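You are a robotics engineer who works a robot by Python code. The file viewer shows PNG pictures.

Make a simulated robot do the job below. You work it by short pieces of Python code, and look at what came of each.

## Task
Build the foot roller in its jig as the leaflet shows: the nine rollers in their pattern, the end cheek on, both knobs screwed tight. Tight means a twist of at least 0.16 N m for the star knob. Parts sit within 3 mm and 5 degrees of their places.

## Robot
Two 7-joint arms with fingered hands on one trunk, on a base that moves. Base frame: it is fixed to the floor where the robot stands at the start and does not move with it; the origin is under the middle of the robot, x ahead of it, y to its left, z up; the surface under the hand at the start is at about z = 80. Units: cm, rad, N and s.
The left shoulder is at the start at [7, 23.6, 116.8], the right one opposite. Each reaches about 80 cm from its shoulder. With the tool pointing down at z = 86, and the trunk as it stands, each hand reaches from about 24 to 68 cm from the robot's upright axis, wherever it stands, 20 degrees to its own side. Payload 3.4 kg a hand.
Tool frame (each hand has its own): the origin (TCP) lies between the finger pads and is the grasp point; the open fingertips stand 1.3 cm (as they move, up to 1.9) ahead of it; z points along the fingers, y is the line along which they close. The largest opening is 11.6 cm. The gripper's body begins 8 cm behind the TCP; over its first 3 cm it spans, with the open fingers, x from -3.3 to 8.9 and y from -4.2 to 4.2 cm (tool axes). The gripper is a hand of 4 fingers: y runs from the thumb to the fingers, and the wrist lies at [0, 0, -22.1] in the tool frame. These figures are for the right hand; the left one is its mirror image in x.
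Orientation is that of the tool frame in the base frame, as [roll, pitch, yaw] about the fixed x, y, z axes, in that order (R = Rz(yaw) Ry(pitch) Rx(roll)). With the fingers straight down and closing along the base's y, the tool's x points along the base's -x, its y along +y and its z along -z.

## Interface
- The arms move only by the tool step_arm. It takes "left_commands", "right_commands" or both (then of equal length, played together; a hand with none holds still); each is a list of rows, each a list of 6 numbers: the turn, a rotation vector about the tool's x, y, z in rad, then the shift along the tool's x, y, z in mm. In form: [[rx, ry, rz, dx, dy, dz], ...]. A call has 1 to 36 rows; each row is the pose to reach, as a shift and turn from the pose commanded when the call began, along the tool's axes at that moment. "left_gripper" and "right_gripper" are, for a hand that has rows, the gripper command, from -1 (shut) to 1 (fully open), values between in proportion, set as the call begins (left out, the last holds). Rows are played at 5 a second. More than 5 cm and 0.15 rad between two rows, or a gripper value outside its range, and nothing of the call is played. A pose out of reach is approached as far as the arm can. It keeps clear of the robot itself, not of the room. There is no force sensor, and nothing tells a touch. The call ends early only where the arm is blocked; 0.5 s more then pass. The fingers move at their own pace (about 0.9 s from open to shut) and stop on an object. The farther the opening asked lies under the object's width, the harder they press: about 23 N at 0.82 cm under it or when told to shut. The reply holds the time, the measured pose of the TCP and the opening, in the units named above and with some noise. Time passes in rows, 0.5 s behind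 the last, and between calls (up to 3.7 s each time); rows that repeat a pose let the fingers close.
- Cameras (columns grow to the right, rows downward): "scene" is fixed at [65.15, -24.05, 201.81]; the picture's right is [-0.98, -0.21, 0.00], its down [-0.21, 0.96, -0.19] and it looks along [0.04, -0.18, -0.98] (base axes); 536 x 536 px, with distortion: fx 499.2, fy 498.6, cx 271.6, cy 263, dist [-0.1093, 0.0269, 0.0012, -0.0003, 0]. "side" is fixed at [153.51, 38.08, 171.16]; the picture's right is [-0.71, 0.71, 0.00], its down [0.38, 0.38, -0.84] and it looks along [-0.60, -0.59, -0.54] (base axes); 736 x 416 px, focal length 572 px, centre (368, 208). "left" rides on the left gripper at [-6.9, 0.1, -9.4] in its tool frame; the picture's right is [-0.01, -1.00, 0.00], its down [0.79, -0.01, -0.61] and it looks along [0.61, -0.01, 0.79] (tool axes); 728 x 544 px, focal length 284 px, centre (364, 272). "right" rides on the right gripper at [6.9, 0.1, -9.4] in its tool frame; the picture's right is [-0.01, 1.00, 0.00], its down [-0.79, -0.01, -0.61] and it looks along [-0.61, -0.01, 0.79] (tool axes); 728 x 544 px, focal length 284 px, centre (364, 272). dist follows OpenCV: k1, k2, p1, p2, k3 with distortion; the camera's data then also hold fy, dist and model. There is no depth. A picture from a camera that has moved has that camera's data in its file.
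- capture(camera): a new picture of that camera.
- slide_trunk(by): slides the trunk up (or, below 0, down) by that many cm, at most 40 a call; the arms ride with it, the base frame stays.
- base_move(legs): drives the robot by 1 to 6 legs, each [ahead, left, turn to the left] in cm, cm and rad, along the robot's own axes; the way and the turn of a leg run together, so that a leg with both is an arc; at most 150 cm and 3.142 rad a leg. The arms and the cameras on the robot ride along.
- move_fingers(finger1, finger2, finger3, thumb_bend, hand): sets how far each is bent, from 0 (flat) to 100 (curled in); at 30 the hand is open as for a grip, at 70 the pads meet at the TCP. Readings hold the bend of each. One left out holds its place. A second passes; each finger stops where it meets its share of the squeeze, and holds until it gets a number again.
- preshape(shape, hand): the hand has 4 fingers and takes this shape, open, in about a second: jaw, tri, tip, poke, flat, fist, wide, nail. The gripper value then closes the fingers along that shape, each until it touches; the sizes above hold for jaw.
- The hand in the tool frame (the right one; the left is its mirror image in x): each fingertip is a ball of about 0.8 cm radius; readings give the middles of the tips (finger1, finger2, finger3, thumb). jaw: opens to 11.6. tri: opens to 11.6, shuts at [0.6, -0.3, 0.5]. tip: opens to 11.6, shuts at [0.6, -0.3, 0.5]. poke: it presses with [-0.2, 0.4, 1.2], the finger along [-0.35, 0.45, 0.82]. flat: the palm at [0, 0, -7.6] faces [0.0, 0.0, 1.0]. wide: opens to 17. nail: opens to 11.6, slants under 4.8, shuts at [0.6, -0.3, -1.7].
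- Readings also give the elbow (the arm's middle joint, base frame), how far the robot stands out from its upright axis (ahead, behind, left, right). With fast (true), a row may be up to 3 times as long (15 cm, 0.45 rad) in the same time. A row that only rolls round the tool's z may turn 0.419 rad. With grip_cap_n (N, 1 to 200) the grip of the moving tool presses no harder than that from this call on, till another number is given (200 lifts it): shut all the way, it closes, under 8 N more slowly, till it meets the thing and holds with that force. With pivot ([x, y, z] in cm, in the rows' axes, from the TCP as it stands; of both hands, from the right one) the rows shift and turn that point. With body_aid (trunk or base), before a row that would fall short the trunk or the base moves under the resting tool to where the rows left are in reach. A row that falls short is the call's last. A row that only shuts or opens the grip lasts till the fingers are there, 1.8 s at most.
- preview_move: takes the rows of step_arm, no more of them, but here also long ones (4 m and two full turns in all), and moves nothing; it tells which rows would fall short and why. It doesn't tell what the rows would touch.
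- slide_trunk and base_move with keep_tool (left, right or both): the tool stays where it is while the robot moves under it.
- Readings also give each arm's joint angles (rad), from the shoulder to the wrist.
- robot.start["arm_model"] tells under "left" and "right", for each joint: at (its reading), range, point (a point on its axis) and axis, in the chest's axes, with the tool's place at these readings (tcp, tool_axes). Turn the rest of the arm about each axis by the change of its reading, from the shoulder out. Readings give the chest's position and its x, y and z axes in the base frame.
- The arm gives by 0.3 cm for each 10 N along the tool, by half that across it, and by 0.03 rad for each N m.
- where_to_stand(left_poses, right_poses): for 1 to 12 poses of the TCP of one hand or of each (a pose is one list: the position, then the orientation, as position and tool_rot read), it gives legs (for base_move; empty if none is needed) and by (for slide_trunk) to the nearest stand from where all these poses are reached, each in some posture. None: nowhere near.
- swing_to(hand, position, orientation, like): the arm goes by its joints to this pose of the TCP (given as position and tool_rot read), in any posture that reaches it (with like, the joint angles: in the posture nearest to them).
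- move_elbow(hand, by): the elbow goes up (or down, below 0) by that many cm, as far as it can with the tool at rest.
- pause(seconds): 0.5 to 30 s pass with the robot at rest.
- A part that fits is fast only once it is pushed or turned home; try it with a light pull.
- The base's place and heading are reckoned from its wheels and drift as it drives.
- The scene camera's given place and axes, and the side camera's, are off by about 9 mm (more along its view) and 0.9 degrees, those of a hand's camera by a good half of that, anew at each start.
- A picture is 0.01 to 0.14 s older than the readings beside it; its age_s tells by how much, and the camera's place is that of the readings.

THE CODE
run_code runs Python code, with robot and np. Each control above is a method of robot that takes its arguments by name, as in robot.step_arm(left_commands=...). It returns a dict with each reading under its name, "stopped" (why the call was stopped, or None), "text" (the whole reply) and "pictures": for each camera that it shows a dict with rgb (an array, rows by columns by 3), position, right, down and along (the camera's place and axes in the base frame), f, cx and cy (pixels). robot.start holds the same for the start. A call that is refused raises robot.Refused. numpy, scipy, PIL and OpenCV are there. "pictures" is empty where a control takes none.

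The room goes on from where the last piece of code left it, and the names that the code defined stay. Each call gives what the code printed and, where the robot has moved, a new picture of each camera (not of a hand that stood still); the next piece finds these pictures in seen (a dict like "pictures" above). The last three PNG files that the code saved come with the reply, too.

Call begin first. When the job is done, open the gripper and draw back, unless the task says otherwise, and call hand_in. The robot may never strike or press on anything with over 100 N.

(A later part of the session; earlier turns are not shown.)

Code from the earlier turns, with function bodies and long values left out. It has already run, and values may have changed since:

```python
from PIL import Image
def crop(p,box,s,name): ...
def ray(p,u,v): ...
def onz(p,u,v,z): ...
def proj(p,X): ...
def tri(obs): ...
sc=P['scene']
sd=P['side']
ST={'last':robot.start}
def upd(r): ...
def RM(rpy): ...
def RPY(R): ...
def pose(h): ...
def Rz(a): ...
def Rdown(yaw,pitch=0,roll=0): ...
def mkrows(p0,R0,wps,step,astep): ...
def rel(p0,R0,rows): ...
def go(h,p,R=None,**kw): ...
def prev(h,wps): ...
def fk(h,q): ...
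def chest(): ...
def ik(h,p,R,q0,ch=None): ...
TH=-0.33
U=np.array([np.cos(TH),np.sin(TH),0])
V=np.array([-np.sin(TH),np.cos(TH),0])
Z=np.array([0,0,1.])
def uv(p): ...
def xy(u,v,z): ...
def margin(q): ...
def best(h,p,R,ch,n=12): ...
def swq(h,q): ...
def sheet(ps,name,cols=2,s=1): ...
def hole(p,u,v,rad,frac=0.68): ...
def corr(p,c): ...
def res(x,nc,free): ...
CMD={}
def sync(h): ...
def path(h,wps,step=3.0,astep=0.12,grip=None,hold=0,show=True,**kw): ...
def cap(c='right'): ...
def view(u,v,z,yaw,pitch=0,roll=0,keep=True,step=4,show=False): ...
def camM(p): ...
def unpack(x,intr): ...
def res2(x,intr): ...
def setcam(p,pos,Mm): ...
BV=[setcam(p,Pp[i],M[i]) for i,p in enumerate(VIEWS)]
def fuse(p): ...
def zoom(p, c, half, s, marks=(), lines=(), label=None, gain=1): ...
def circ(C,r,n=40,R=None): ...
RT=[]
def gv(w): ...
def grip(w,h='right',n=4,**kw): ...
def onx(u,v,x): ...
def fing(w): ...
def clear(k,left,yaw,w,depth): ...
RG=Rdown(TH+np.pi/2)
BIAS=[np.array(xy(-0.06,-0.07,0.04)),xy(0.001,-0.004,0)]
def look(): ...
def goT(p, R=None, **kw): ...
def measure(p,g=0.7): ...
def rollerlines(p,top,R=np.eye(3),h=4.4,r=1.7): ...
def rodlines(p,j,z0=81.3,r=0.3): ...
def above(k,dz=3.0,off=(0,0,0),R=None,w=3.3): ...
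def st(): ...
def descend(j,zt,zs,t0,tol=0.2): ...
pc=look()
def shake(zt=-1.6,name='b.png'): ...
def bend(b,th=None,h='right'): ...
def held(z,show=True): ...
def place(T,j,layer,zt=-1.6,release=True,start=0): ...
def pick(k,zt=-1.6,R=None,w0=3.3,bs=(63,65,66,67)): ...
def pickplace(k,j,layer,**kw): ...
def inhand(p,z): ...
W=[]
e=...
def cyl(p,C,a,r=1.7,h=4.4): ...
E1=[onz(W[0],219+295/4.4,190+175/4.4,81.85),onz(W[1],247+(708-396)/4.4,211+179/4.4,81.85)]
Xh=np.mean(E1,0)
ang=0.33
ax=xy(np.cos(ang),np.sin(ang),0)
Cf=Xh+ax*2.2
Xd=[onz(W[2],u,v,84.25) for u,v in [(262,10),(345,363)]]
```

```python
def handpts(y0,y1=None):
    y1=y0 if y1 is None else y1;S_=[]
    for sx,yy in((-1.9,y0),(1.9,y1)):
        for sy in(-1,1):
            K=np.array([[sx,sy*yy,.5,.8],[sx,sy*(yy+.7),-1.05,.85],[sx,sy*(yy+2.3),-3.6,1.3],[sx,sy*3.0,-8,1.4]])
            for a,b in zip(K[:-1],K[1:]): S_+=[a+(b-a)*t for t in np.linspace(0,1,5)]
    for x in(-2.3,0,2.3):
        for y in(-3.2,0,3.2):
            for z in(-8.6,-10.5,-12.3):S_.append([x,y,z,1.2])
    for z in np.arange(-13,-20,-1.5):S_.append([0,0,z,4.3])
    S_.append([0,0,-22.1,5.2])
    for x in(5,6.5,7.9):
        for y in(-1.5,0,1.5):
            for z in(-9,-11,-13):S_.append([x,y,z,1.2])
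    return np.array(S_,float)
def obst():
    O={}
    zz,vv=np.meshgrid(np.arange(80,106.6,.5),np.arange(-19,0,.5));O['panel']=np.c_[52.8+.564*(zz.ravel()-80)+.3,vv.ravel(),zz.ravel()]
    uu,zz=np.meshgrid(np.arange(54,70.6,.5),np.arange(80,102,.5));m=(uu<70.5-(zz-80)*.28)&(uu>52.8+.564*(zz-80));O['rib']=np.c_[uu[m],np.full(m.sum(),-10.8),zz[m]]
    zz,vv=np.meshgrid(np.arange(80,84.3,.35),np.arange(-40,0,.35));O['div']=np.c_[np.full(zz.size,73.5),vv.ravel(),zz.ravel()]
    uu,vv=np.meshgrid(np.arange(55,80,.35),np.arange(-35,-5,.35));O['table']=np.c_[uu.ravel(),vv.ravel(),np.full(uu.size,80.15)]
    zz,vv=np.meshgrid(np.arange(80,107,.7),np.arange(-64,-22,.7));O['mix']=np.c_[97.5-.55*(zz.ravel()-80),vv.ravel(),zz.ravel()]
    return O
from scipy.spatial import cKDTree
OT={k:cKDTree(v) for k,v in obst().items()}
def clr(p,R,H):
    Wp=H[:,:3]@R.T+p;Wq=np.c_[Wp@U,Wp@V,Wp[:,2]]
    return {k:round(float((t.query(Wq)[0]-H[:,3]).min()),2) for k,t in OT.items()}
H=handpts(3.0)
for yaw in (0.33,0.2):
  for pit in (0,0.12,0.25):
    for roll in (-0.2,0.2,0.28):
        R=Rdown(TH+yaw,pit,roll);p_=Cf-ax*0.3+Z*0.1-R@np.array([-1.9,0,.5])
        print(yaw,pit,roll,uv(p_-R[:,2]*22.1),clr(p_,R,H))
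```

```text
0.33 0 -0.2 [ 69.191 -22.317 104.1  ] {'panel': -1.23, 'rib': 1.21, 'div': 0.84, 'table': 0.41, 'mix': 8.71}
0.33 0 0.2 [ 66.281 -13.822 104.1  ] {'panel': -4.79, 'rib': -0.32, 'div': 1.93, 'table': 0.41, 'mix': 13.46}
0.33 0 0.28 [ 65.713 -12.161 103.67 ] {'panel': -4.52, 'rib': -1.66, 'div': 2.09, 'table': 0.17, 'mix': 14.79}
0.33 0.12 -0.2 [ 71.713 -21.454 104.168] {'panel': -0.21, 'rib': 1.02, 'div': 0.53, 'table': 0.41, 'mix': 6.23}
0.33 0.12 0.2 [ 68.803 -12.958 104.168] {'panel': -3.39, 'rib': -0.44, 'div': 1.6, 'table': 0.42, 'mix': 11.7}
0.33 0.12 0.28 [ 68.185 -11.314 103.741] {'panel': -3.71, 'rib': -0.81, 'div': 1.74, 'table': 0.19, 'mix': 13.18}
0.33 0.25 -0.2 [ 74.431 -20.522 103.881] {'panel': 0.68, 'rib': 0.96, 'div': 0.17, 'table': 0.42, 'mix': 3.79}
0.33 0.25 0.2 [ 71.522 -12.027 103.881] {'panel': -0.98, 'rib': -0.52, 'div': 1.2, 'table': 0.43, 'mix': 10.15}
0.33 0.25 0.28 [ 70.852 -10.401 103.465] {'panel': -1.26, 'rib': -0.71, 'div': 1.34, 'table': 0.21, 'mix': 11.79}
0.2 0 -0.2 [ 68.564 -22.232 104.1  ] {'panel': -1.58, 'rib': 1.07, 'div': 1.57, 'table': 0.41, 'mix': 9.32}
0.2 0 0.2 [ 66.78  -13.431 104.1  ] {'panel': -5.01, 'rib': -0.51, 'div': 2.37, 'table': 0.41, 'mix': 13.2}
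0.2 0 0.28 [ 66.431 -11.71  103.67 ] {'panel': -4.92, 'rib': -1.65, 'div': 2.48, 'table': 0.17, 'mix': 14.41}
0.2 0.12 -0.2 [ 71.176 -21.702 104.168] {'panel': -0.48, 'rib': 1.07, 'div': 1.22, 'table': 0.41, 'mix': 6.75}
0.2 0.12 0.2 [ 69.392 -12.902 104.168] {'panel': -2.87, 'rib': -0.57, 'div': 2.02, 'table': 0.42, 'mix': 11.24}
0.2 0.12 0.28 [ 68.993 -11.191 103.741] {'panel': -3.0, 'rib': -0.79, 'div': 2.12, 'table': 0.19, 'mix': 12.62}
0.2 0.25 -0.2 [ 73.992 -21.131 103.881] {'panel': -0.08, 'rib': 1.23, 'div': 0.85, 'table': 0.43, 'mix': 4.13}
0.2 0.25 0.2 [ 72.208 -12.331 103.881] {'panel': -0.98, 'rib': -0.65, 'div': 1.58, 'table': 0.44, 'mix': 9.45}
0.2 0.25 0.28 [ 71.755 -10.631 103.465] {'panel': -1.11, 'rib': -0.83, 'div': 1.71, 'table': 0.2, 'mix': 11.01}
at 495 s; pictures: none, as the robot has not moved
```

```python
out=[]
H=handpts(2.95)
for yaw in (0.33,0.25,0.17):
  for pit in (0,0.1,0.2,0.3):
    for roll in (-0.3,-0.36,-0.42):
      for sh in (-0.4,0):
        R=Rdown(TH+yaw,pit,roll);p_=Cf+ax*sh-R[:,2]*0.3-R@np.array([-1.9,0,.5])
        c_=clr(p_,R,H);out.append((min(c_['panel']-.7,c_['div'],c_['table']+.6,c_['rib']),yaw,pit,roll,sh,c_,uv(p_-R[:,2]*22.1)))
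out.sort(key=lambda a:-a[0])
for o in out[:12]:print(o)
Image.fromarray(zoom(cap('side'),(400,110),70,7)).save('a.png')
```

```text
(0.75, 0.25, 0, -0.36, -0.4, {'panel': 1.79, 'rib': 2.19, 'div': 1.17, 'table': 0.15, 'mix': 8.49}, array([ 69.594, -25.773, 103.282]))
(0.75, 0.25, 0, -0.36, 0, {'panel': 1.76, 'rib': 2.13, 'div': 0.79, 'table': 0.15, 'mix': 8.12}, array([ 69.973, -25.643, 103.282]))
(0.75, 0.25, 0.1, -0.36, -0.4, {'panel': 1.68, 'rib': 2.14, 'div': 0.95, 'table': 0.15, 'mix': 6.45}, array([ 71.676, -25.241, 103.365]))
(0.73, 0.25, 0.2, -0.36, -0.4, {'panel': 1.7, 'rib': 2.15, 'div': 0.73, 'table': 0.16, 'mix': 4.52}, array([ 73.756, -24.71 , 103.232]))
(0.72, 0.17, 0.3, -0.36, -0.4, {'panel': 1.42, 'rib': 2.39, 'div': 0.88, 'table': 0.18, 'mix': 3.27}, array([ 75.257, -24.673, 102.886]))
(0.67, 0.33, 0, -0.36, -0.4, {'panel': 2.39, 'rib': 2.23, 'div': 0.67, 'table': 0.15, 'mix': 7.85}, array([ 70.256, -25.734, 103.282]))
(0.61, 0.17, 0.1, -0.42, 0, {'panel': 1.58, 'rib': 2.6, 'div': 1.07, 'table': 0.01, 'mix': 6.69}, array([ 71.592, -26.527, 102.845]))
(0.61, 0.17, 0.3, -0.42, -0.4, {'panel': 1.89, 'rib': 2.74, 'div': 0.82, 'table': 0.01, 'mix': 3.45}, array([ 75.32 , -25.951, 102.387]))
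(0.6, 0.25, 0.2, -0.42, -0.4, {'panel': 2.26, 'rib': 2.55, 'div': 0.65, 'table': -0.0, 'mix': 4.51}, array([ 73.97 , -25.967, 102.72 ]))
(0.6, 0.17, 0.2, -0.42, 0, {'panel': 1.72, 'rib': 2.73, 'div': 0.77, 'table': 0.0, 'mix': 4.8}, array([ 73.656, -26.172, 102.72 ]))
(0.59, 0.17, 0.1, -0.42, -0.4, {'panel': 1.56, 'rib': 2.6, 'div': 1.43, 'table': -0.01, 'mix': 7.05}, array([ 71.213, -26.656, 102.845]))
(0.59, 0.17, 0.2, -0.42, -0.4, {'panel': 1.63, 'rib': 2.68, 'div': 1.13, 'table': -0.01, 'mix': 5.15}, array([ 73.278, -26.302, 102.72 ]))
at 495 s; pictures: a.png
```

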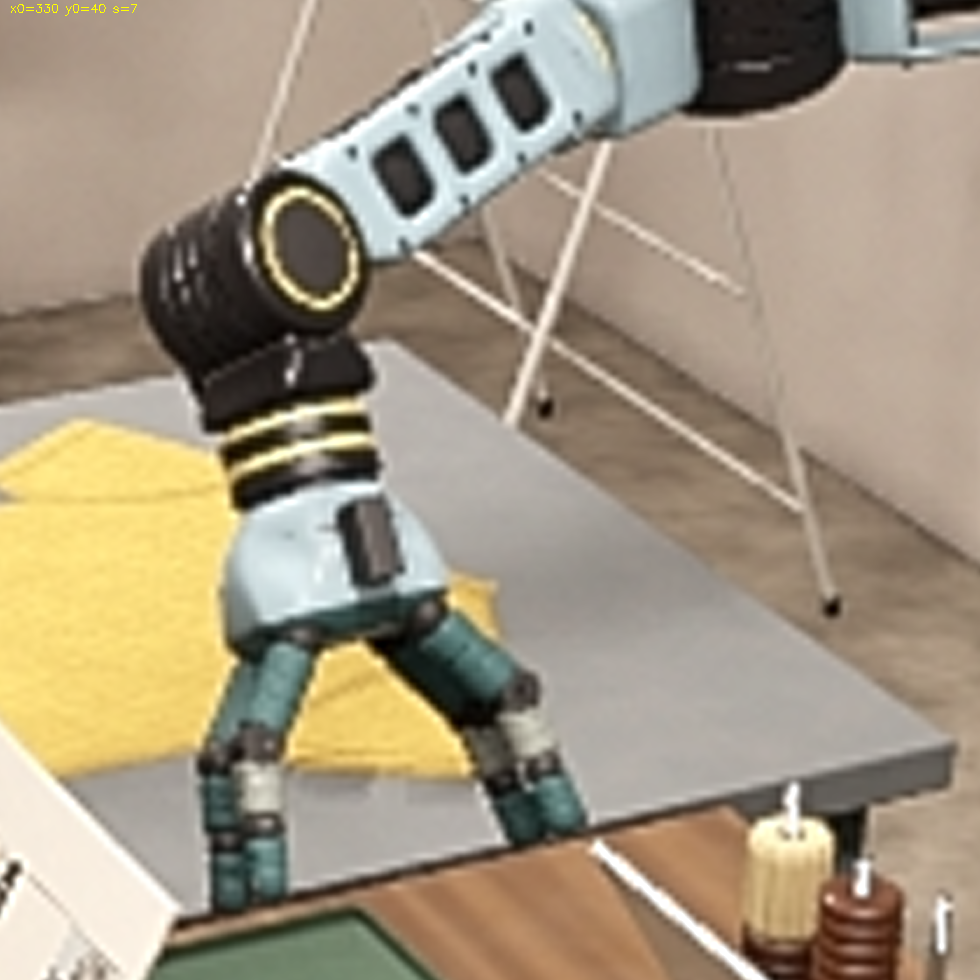

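```python
goT(xy(59,-42,104),Rdown(TH+np.pi/2,0),step=3,grip=gv(4.3))
goT(xy(57,-40,104),Rdown(TH+0.29,0,0),step=3)
def bmove(legs,**kw):
    r=upd(robot.base_move(legs=legs,**kw));print(r['robot x, y, heading'],r['stopped'])
    for h in('left','right'):sync(h)
    BIAS[0]=np.zeros(3);BIAS[1]=np.zeros(3);return r
bmove([[9,0,0]])
RF=Rdown(TH+0.29,0,-0.35)
def gpose(Cf,ax): return Cf-ax*0.4-RF[:,2]*0.3-RF@np.array([-1.9,0,.5])
PG=gpose(Cf,ax);print(uv(PG),clr(PG,RF,H))
pre=PG-RF[:,2]*6
print([clr(PG-RF[:,2]*d,RF,H)['panel'] for d in (2,4,6,9)])
prev('right',[(pre+xy(0,-10,3),RF),(pre,RF),(PG,RF)])
goT(pre+xy(0,-10,3),RF,step=2.5,hold=1);W=[look()];measure(W[-1])
goT(pre+xy(0,-4,0),RF,step=1.5,hold=1);W.append(look());measure(W[-1])
print(ST['last']['right_elbow'],uv(np.array(ST['last']['right_elbow'])),ST['last']['right_joint angles'])
sheet([zoom(p,proj(p,Cf)[0],70,5,lines=cyl(p,Cf,ax)) for p in W],'a.png',2)
```

```text
[10.54, -24.38, -0.327] None
[ 67.697 -18.293  82.601] {'panel': 2.06, 'rib': 2.14, 'div': 0.92, 'table': 0.17, 'mix': 8.2}
[2.16, 2.01, 2.02, 1.46]
every row is in reach
right fingertips at the last pose, as now bent (base frame): [[56.2, -36.2, 83.1], [60.0, -36.4, 83.1], [59.8, -42.0, 81.2], [56.0, -41.7, 81.2]]
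[30.99, -65.42, 120.7] [ 50.517 -51.848 120.7  ] [1.34, 0.414, -1.81, 1.26, 1.798, -1.014, -1.117]
at 504 s; pictures: scene, right, left, side, a.png
```

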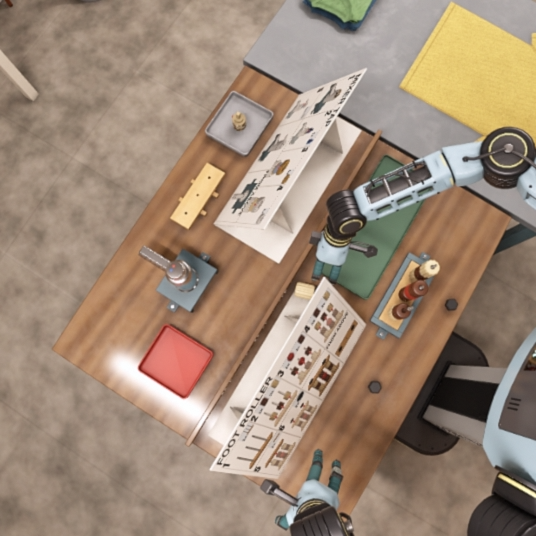

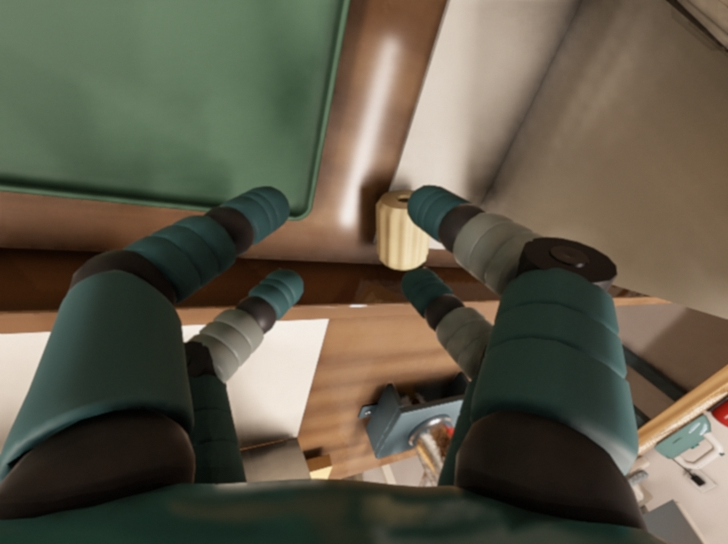

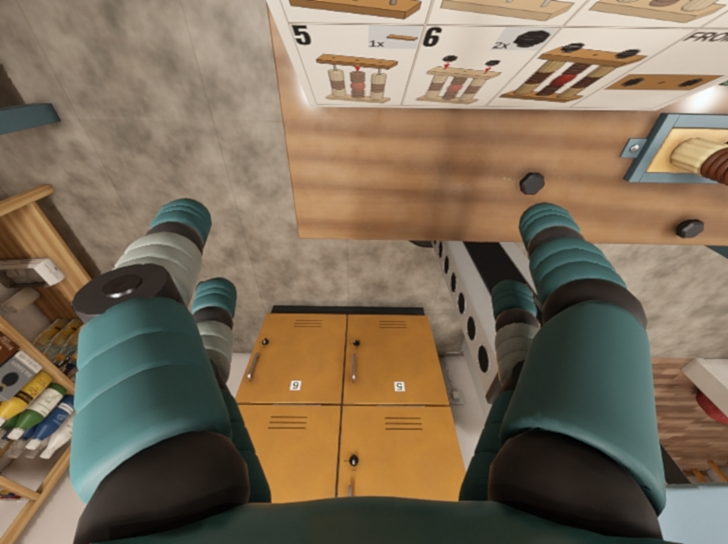

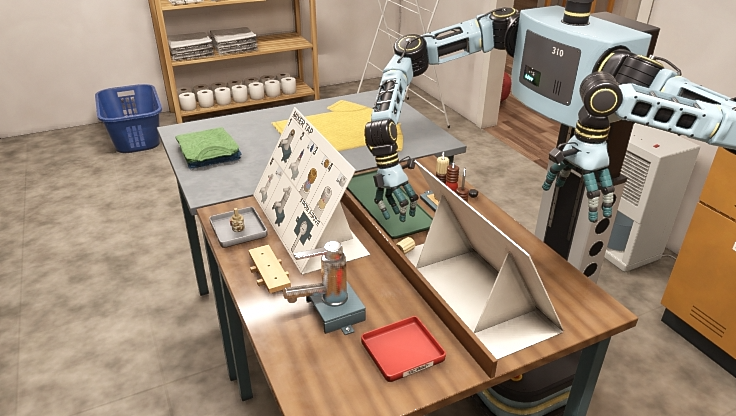

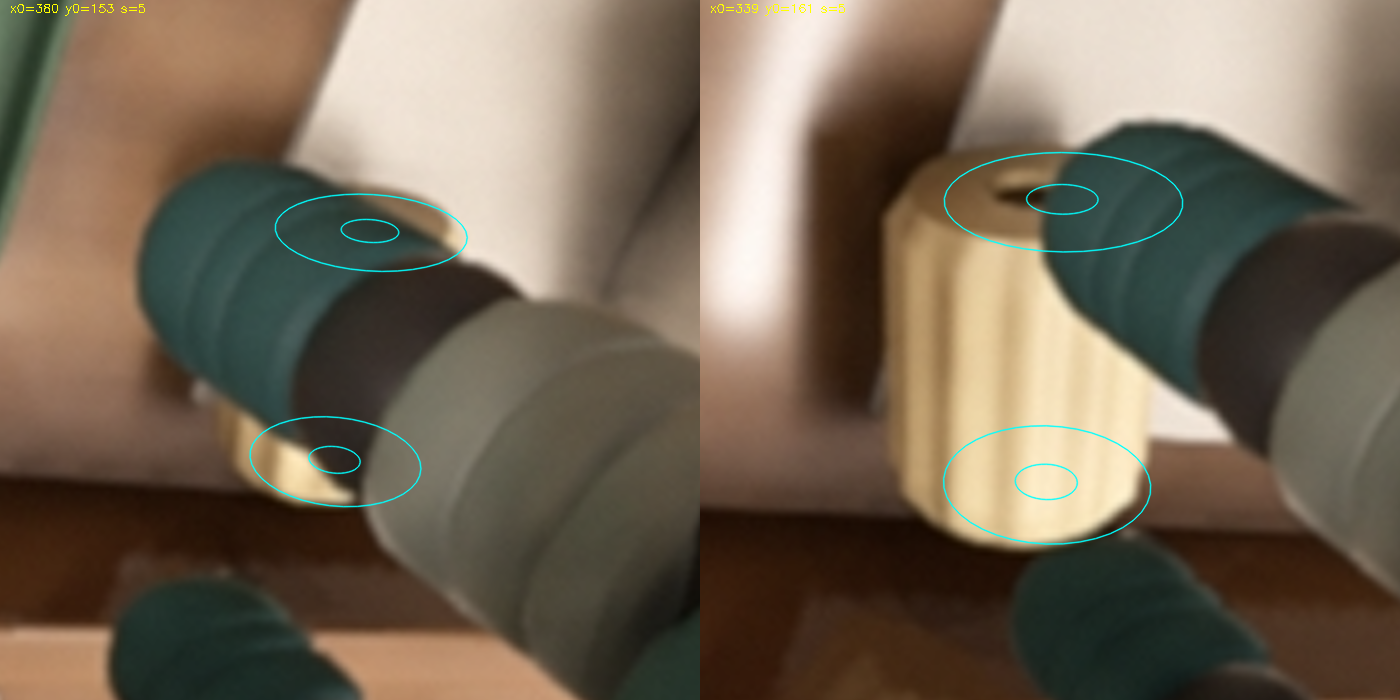

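```python
Cf=Cf+xy(0.1,-0.45,0)
PG=gpose(Cf,ax)
goT(PG-RF[:,2]*6,RF,step=1,hold=1);W.append(look());measure(W[-1])
goT(PG-RF[:,2]*3.5,RF,step=1,hold=1);W.append(look());measure(W[-1])
def cyl2(p,C,a):
    L=cyl(p,C,a);d=C-p['position'];n=np.cross(d,a);n/=np.linalg.norm(n)
    return L+[(proj(p,[C+n*1.8*s_+a*1.8,C+n*1.8*s_-a*1.8]),(255,0,255)) for s_ in(-1,1)]
sheet([zoom(p,proj(p,Cf)[0],70,3.6,lines=cyl2(p,Cf,ax)) for p in W[1:]],'a.png',3)
```

```text
at 507 s; pictures: scene, right, side, a.png
```

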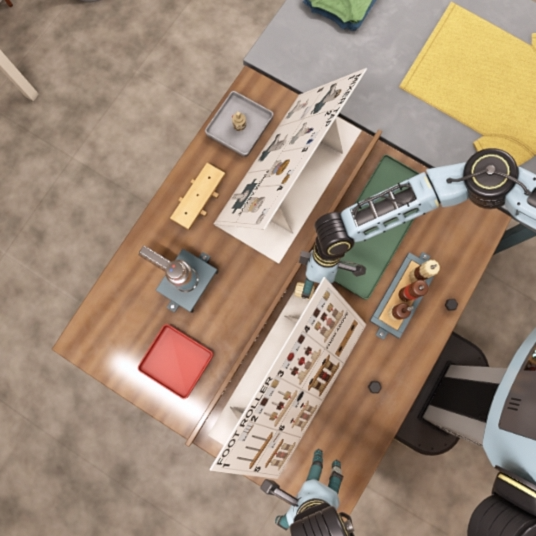

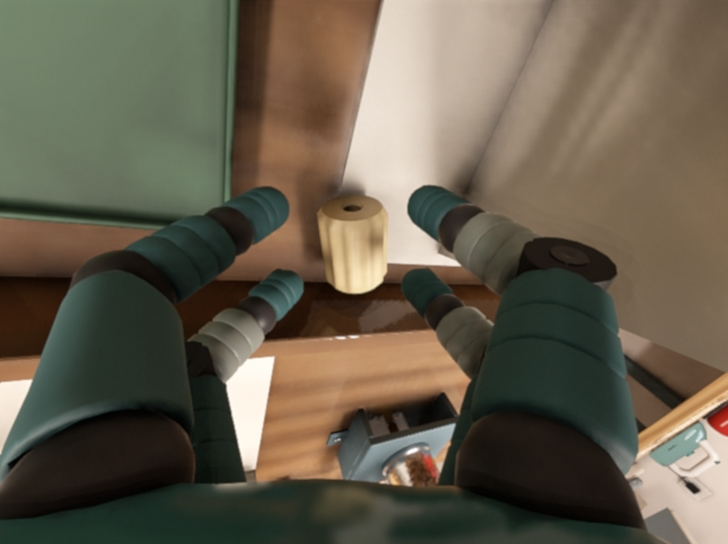

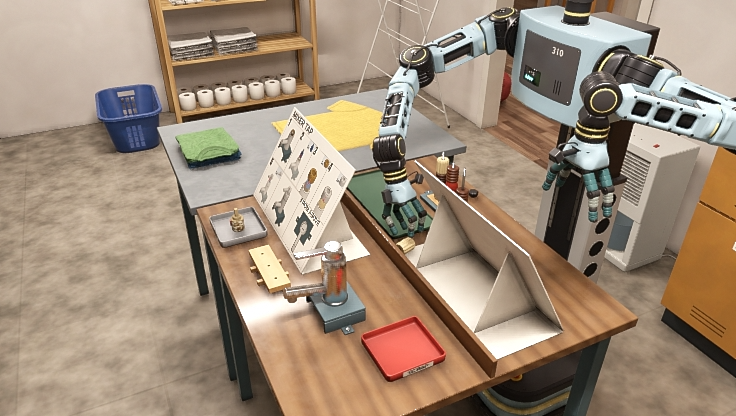

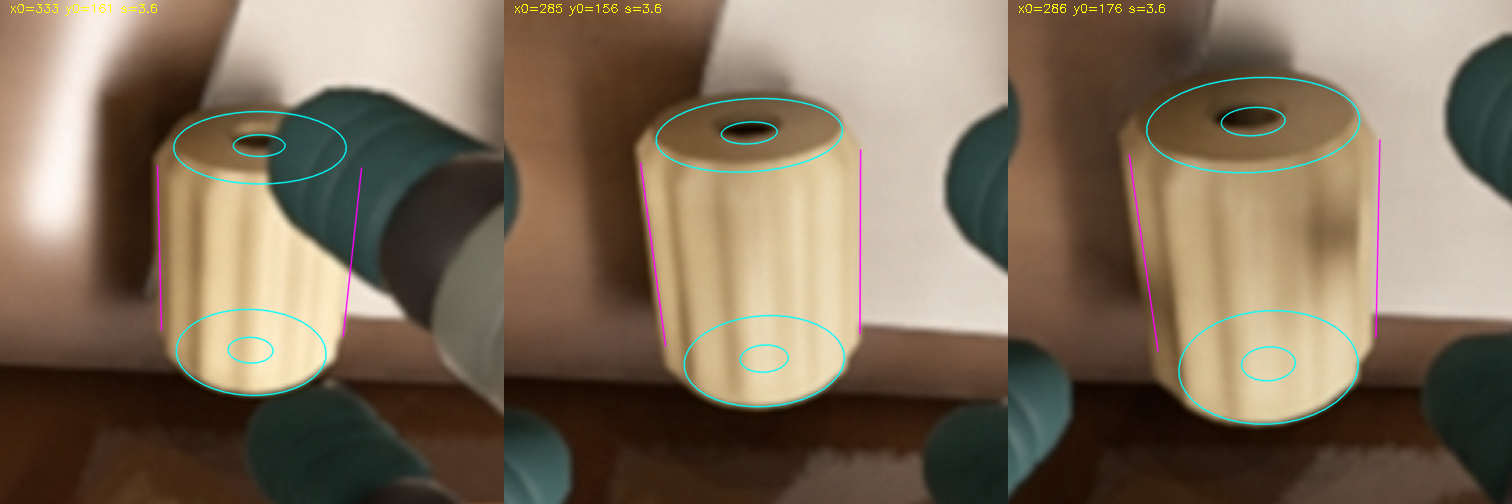

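```python
Cf=Cf+xy(-0.03,-0.08,0);PG=gpose(Cf,ax)
goT(PG-RF[:,2]*1.2,RF,step=.6,hold=1,grip_cap_n=16);p=look();measure(p,.5)
goT(PG-RF[:,2]*0.05,RF,step=.4,hold=2);pa=look();print(uv(pa['p']-PG));st()
for b in (57.5,59.5,61):
    upd(robot.move_fingers(finger2=b,finger3=b,hand='right'));st()
upd(robot.pause(seconds=1));st();pb=look()
sheet([zoom(p,(350,270),120,3,lines=cyl2(p,Cf,ax)) for p in (pa,pb)],'a.png',2)
```

```text
[0.005 0.097 0.089]
509.0 4.33 [[1.86, 2.89, 0.49], [-1.96, 2.88, 0.54], [-1.89, -2.97, 0.42], [1.9, -2.9, 0.4]] [56.0, 55.0, 55.0, 55.0]
509.9 4.32 [[1.86, 2.89, 0.49], [-1.9, 2.74, 0.5], [-1.83, -2.75, 0.53], [1.9, -2.9, 0.4]] [56.0, 57.0, 57.0, 55.0]
510.8 4.32 [[1.86, 2.89, 0.49], [-1.93, 2.51, 0.55], [-1.85, -2.49, 0.48], [1.9, -2.9, 0.4]] [56.0, 59.0, 59.0, 55.0]
511.7 4.32 [[1.86, 2.89, 0.49], [-1.92, 2.27, 0.49], [-1.9, -2.31, 0.66], [1.9, -2.9, 0.4]] [56.0, 60.0, 60.0, 55.0]
512.7 4.32 [[1.86, 2.89, 0.49], [-1.92, 2.27, 0.49], [-1.9, -2.31, 0.66], [1.9, -2.9, 0.4]] [56.0, 60.0, 60.0, 55.0]
at 513 s; pictures: scene, right, side, a.png
```

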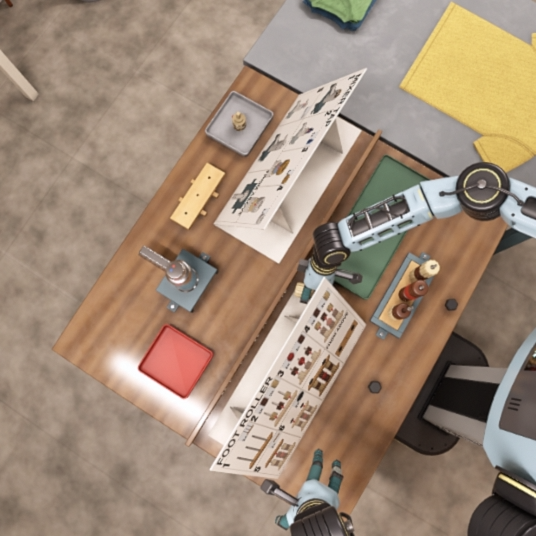

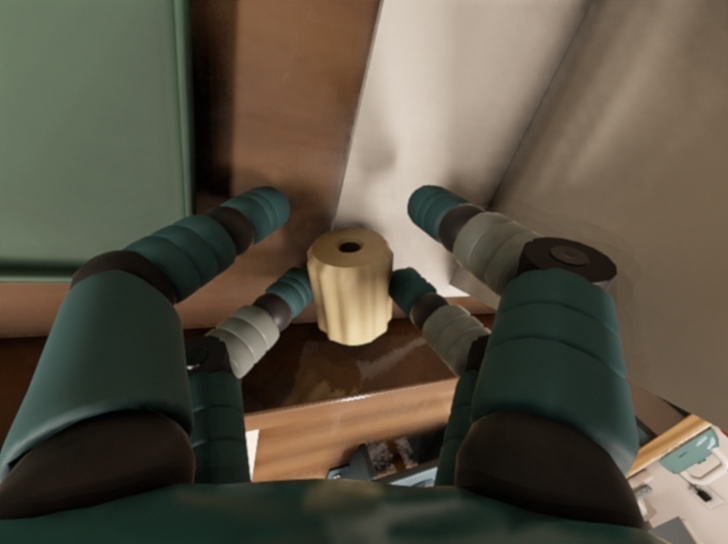

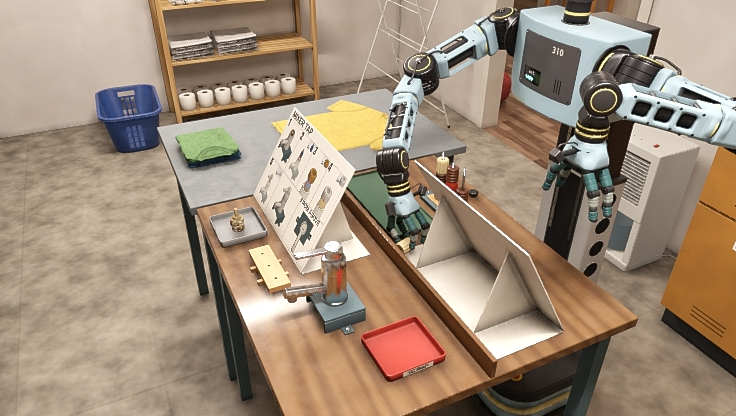

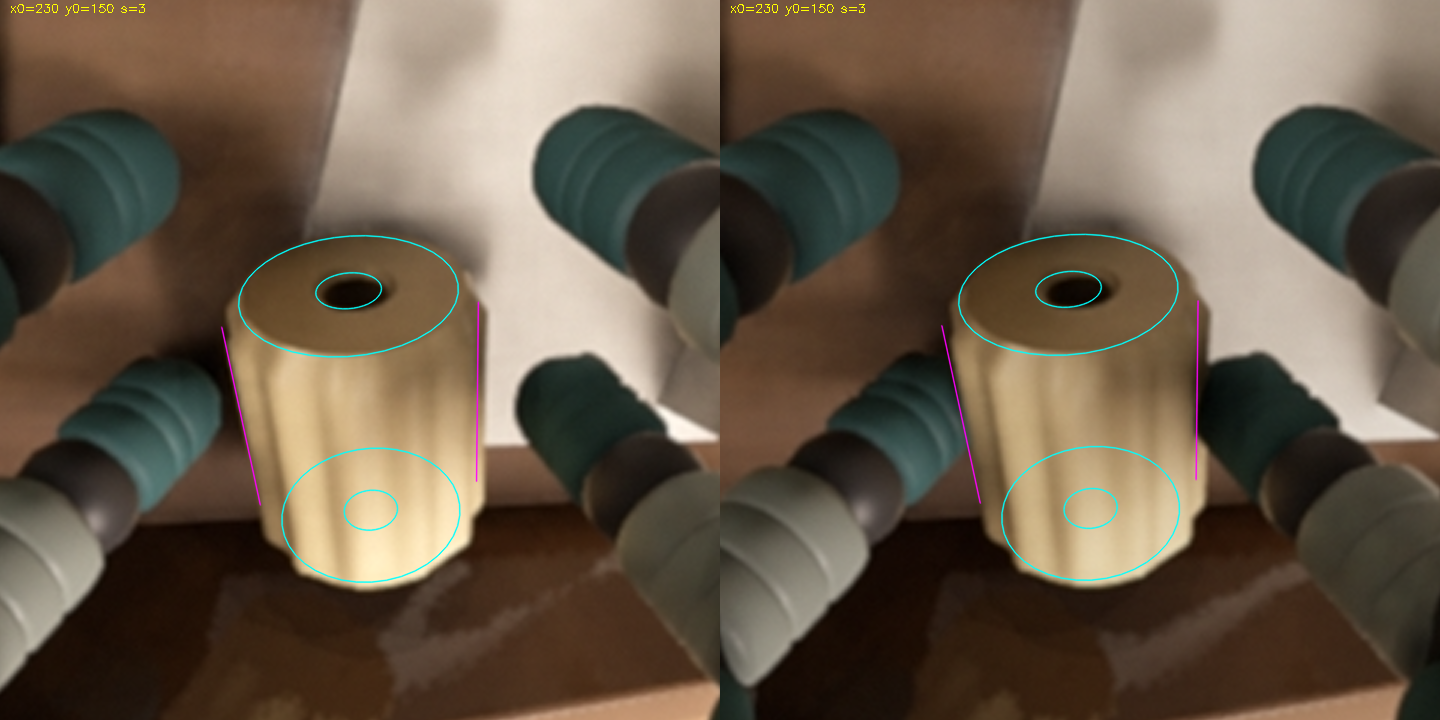

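```python
Ct=pb['R'].T@(Cf-pb['p']);at=pb['R'].T@ax;print(Ct,at)
def zin(p): return zoom(p,(350,280),100,2,lines=cyl2(p,p['p']+p['R']@Ct,p['R']@at))
goT(PG-RF[:,2]*1.0,RF,step=.4,hold=1);p1=look();st()
goT(PG-RF[:,2]*2.5,RF,step=.6,hold=1);p2=look();st()
d=np.abs(p2['rgb'][235:335,325:375].astype(int)/p2['rgb'][235:335,325:375].mean()-pb['rgb'][235:335,325:375].astype(int)/pb['rgb'][235:335,325:375].mean()).mean();print(d)
sheet([zin(p) for p in (pb,p1,p2)],'a.png',3)
```

```text
[-2.261 -0.101  0.892] [-0.999  0.039  0.016]
513.7 4.32 [[1.86, 2.89, 0.49], [-1.92, 2.27, 0.49], [-1.9, -2.31, 0.66], [1.9, -2.9, 0.4]] [56.0, 60.0, 60.0, 55.0]
514.8 4.32 [[1.86, 2.89, 0.49], [-1.92, 2.27, 0.49], [-1.9, -2.31, 0.66], [1.9, -2.9, 0.4]] [56.0, 60.0, 60.0, 55.0]
0.043427996390869264
at 515 s; pictures: scene, right, side, a.png
```

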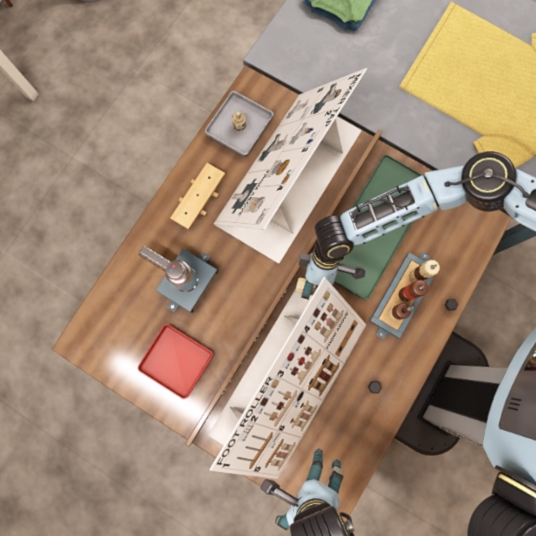

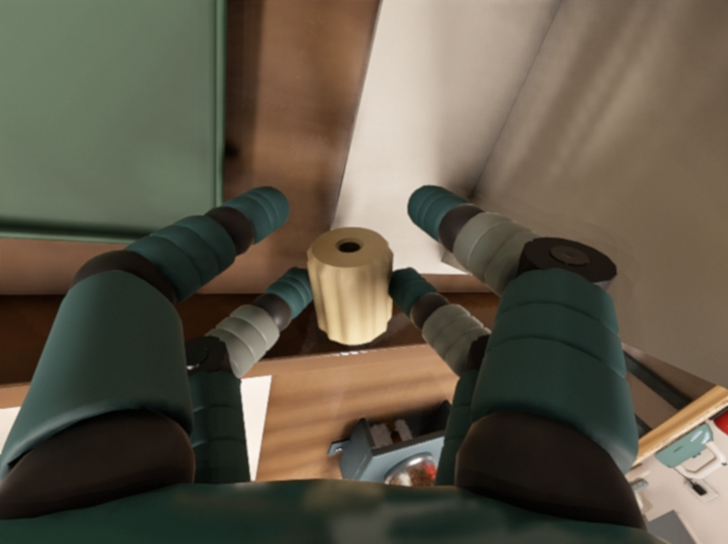

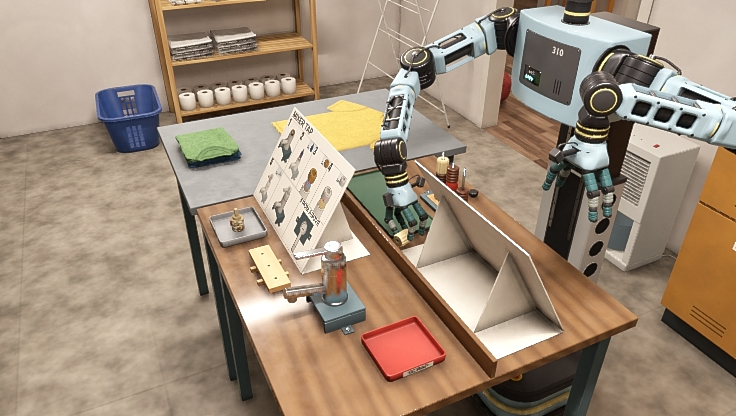

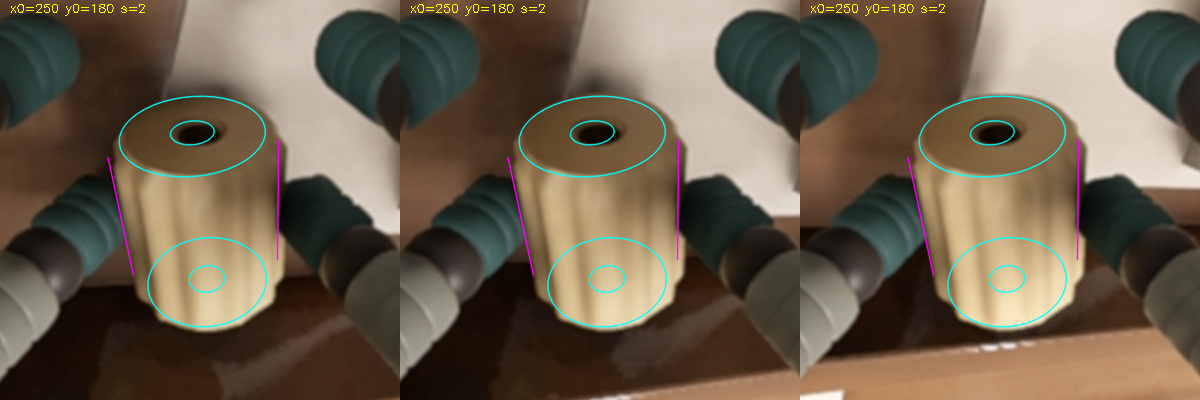

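```python
Ct[1]+=0.08
def viaC(C,R): return (np.array(C)-R@Ct-BIAS[0],R)
def arc(C0,C1,a0,a1,n):
    return [viaC(np.array(C0)+(np.array(C1)-C0)*t,Rdown(*(np.array(a0)+(np.array(a1)-np.array(a0))*t))) for t in np.linspace(0,1,n+1)[1:]]
C0=CMD['right'][0]+CMD['right'][1]@Ct+BIAS[0]
C1=xy(67,-27,85.2);C2=xy(63,-36,85.2);C3=xy(62.5,-31,85.2)
w1=arc(C0,C1,(TH+.29,0,-.35),(TH+.29,0,-.35),2)+arc(C1,C2,(TH+.29,0,-.35),(TH,0,0),3)
path('right',w1,step=1.2,astep=.06);p1=look()
w2=arc(C2,C2,(TH,0,0),(TH-np.pi/2,0,0),5);w3=arc(C2,C3,(TH-np.pi/2,0,0),(TH-np.pi/2,1.42,0),6)
r=prev('right',w2+w3)
sheet([zin(p1)],'a.png',1)
```

```text
right at [ 60.743 -36.031  86.12 ] err [-0.125 -0.088  0.029] rerr [ 0.001 -0.002 -0.002] w 4.32
every row is in reach
right fingertips at the last pose, as now bent (base frame): [[52.1, -50.2, 89.3], [51.3, -50.6, 85.6], [47.0, -49.0, 85.6], [46.5, -48.5, 89.4]]
at 519 s; pictures: scene, right, side, a.png
```

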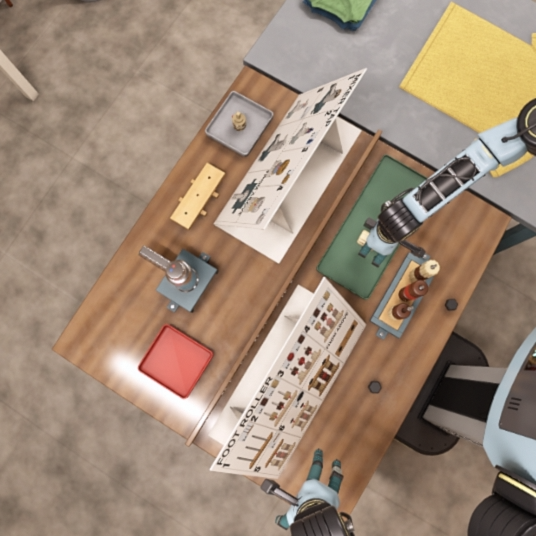

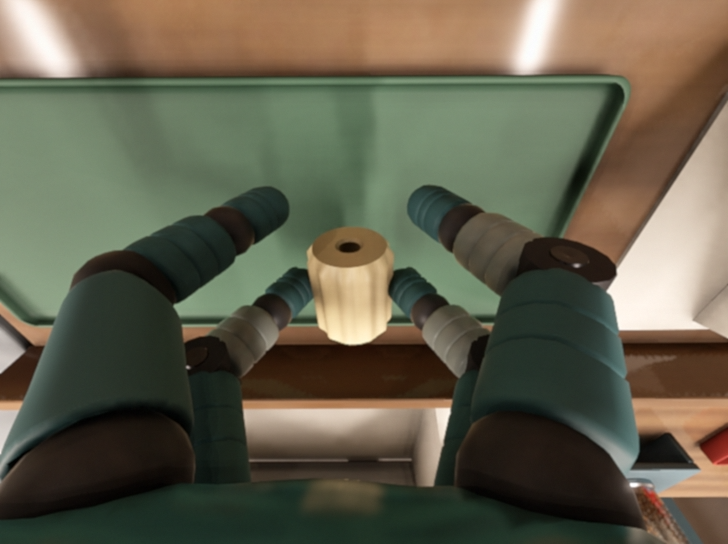

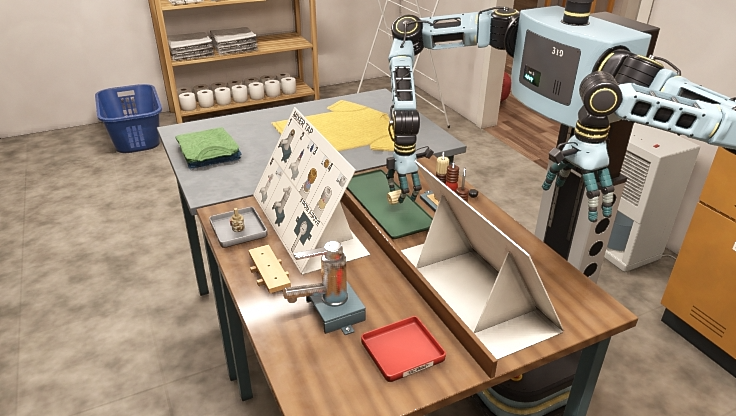

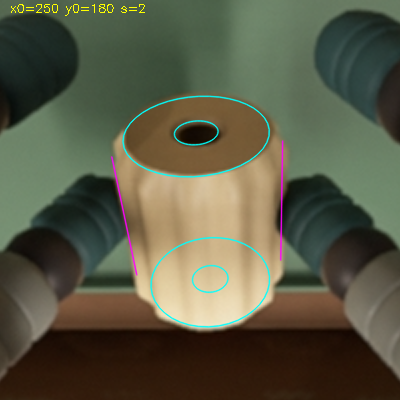

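```python
path('right',w2,step=1.2,astep=.1);p1=look()
path('right',w3[:3],step=1.2,astep=.08);print(uv(np.array(ST['last']['right_elbow'])),ST['last']['right_joint angles'])
path('right',w3[3:],step=1.2,astep=.08,hold=1);print(uv(np.array(ST['last']['right_elbow'])),ST['last']['right_joint angles']);p2=look();measure(p2,1)
print(uv(p2['p']+p2['R']@Ct),uv(p2['R']@at))
sheet([zin(p1),zin(p2)],'a.png',2)
```

```text
right at [ 63.042 -33.668  86.18 ] err [-0.108  0.035  0.089] rerr [-0.002  0.002  0.004] w 4.32
right at [ 62.822 -32.38   87.39 ] err [-0.078 -0.049  0.041] rerr [-0.001  0.001 -0.004] w 4.32
[ 41.139 -63.633 118.26 ] [1.075, 0.937, -1.639, 1.618, 1.986, -0.74, 0.3]
right at [ 62.464 -31.488  87.52 ] err [-0.186  0.019 -0.048] rerr [-0.    -0.004 -0.001] w 4.32
[ 37.598 -58.355 107.95 ] [0.506, 0.675, -0.998, 1.04, 2.557, -1.239, -0.527]
[ 62.48  -30.97   85.222] [ 0.043 -0.133 -0.99 ]
at 528 s; pictures: scene, right, side, a.png
```

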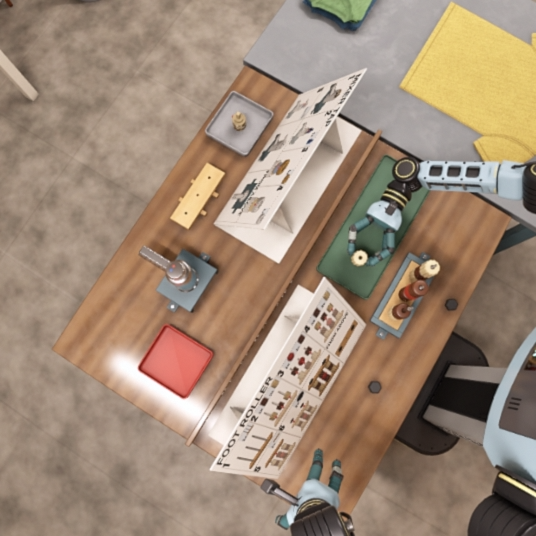

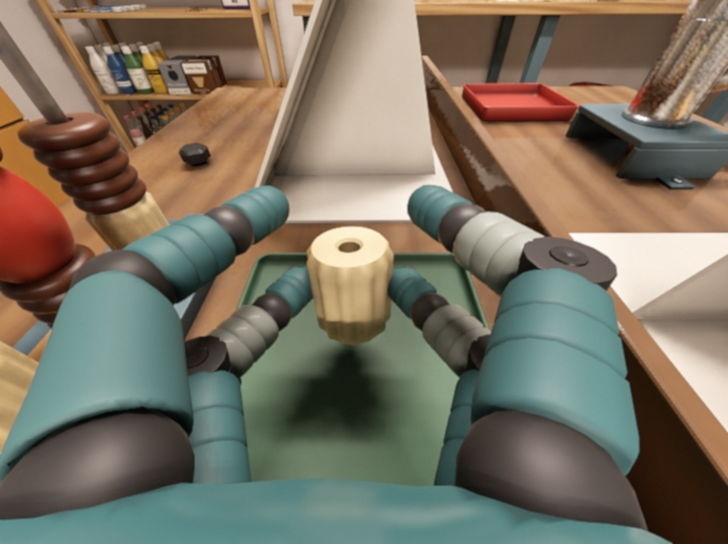

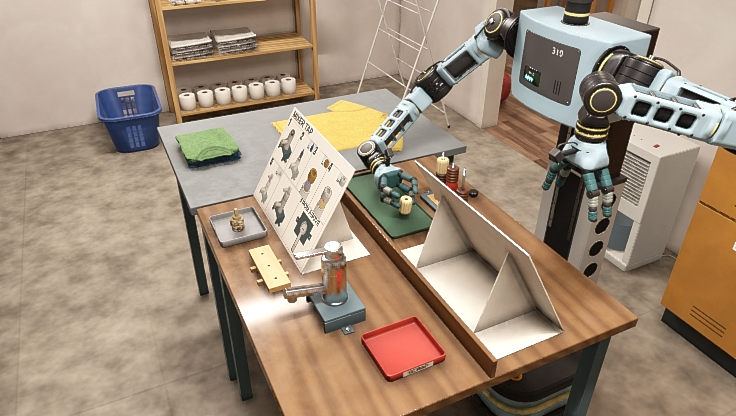

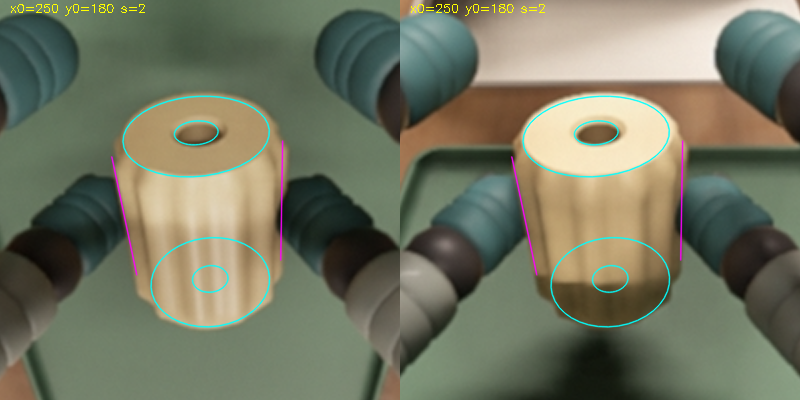

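```python
C4=xy(62.5,-31,82.62)
path('right',arc(C3,C4+Z*.8,(TH-np.pi/2,1.42,0),(TH-np.pi/2,1.46,0),2),step=.6,astep=.05,hold=1);p=look();measure(p,.6);print(uv(p['p']+p['R']@Ct))
path('right',[viaC(C4,Rdown(TH-np.pi/2,1.46,0))],step=.25,hold=2);p1=look();print(uv(p1['p']+p1['R']@Ct))
upd(robot.move_fingers(finger2=58,finger3=58,hand='right'));upd(robot.move_fingers(finger1=52,finger2=52,finger3=52,thumb_bend=52,hand='right'));p2=look()
pc_,Rc_=CMD['right']
path('right',[(pc_+xy(0,-3.5,1),Rc_),(pc_+xy(0,-5,6),Rc_)],step=1.2);p3=look()
sheet([zin(p1),zin(p2),zoom(p3,(350,280),100,2)],'a.png',3)
```

```text
right at [ 62.594 -31.591  85.62 ] err [-0.085  0.037 -0.123] rerr [-0.005 -0.     0.001] w 4.32
[ 62.547 -30.986  83.276]
right at [ 62.577 -31.756  84.9  ] err [-0.077 -0.112 -0.128] rerr [-0.005  0.     0.002] w 4.32
[ 62.549 -31.114  82.632]
right at [ 62.493 -36.605  91.04 ] err [-0.16   0.039  0.012] rerr [-0.006 -0.     0.002] w 5.28
at 534 s; pictures: scene, right, side, a.png
```

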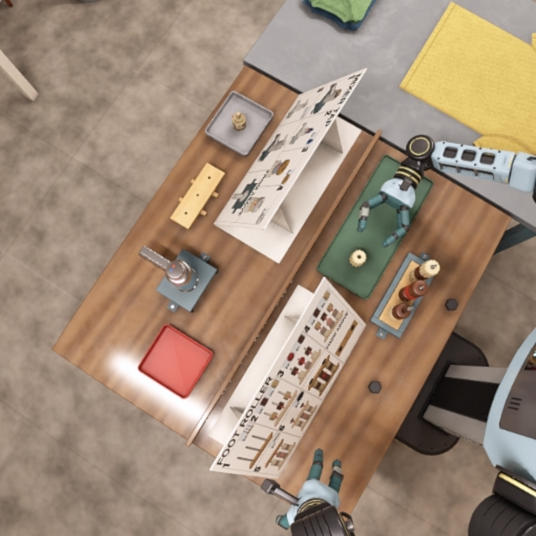

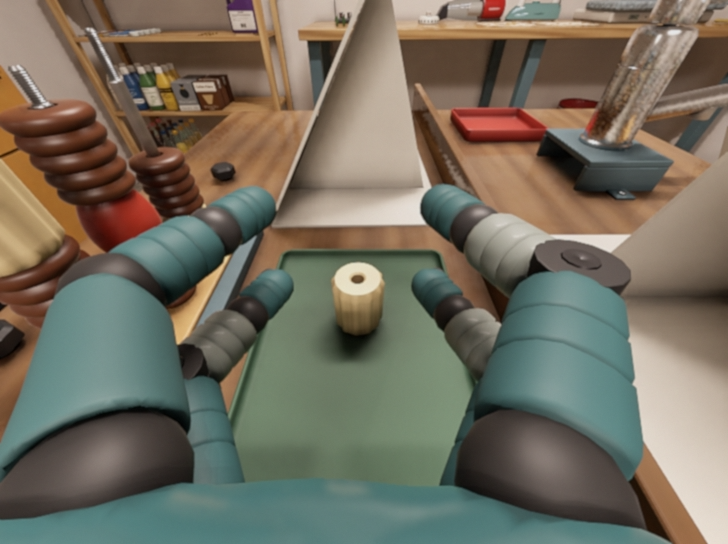

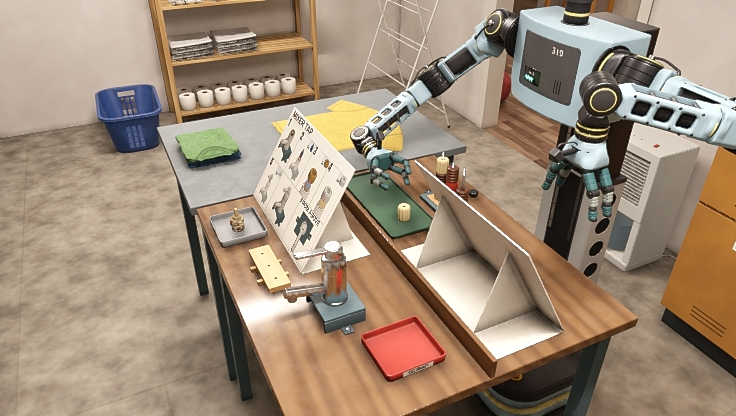

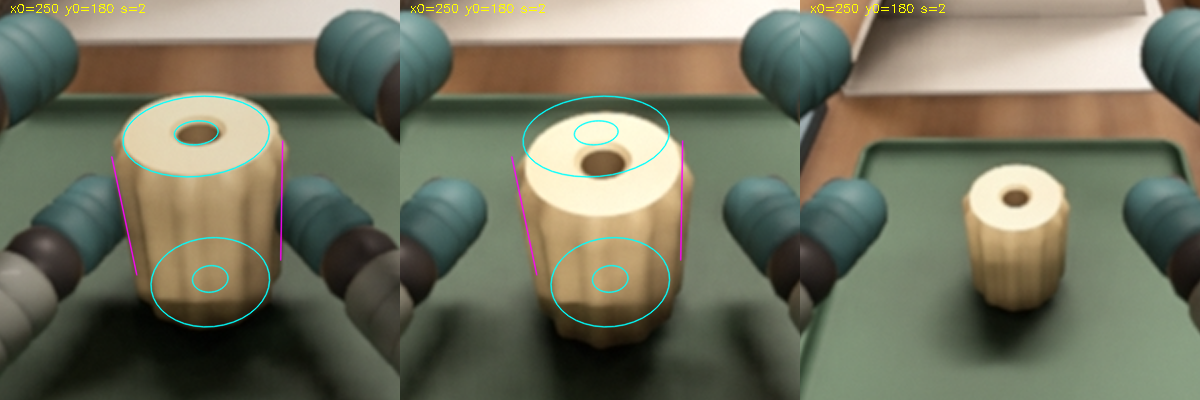

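```python
pc_,Rc_=CMD['right']
path('right',[(xy(62.5,-38,96),Rdown(TH-np.pi/2,.9)),(xy(63,-40,103),Rdown(TH-np.pi/2,0))],step=2,astep=.12)
path('right',[(xy(63,-40,104),Rdown(TH,0)),(xy(63,-40,104),RG)],step=2,astep=.14,grip=gv(6))
bmove([[-9,0,0]])
W=[]
for a in [(52,-33,103),(48.2,-30,103),(48.2,-24.5,102)]:
    goT(xy(*a),step=2,hold=2);W.append(look());measure(W[-1])
ims=[]
for p in W:
    for j in range(3):
        ims.append(zoom(p,proj(p,RT[j])[0],18,8,lines=[proj(p,circ(RT[j],0.2))],label=f'r{j}'))
sheet(ims,'a.png',3)
```

```text
right at [ 62.825 -39.979 103.01 ] err [-0.175  0.021  0.01 ] rerr [-0.002 -0.001 -0.003] w 5.28
right at [ 62.734 -40.084 103.94 ] err [-0.266 -0.084 -0.06 ] rerr [0.001 0.002 0.001] w 5.96
[2.33, -21.69, -0.329] None
at 548 s; pictures: scene, right, left, side, a.png
```

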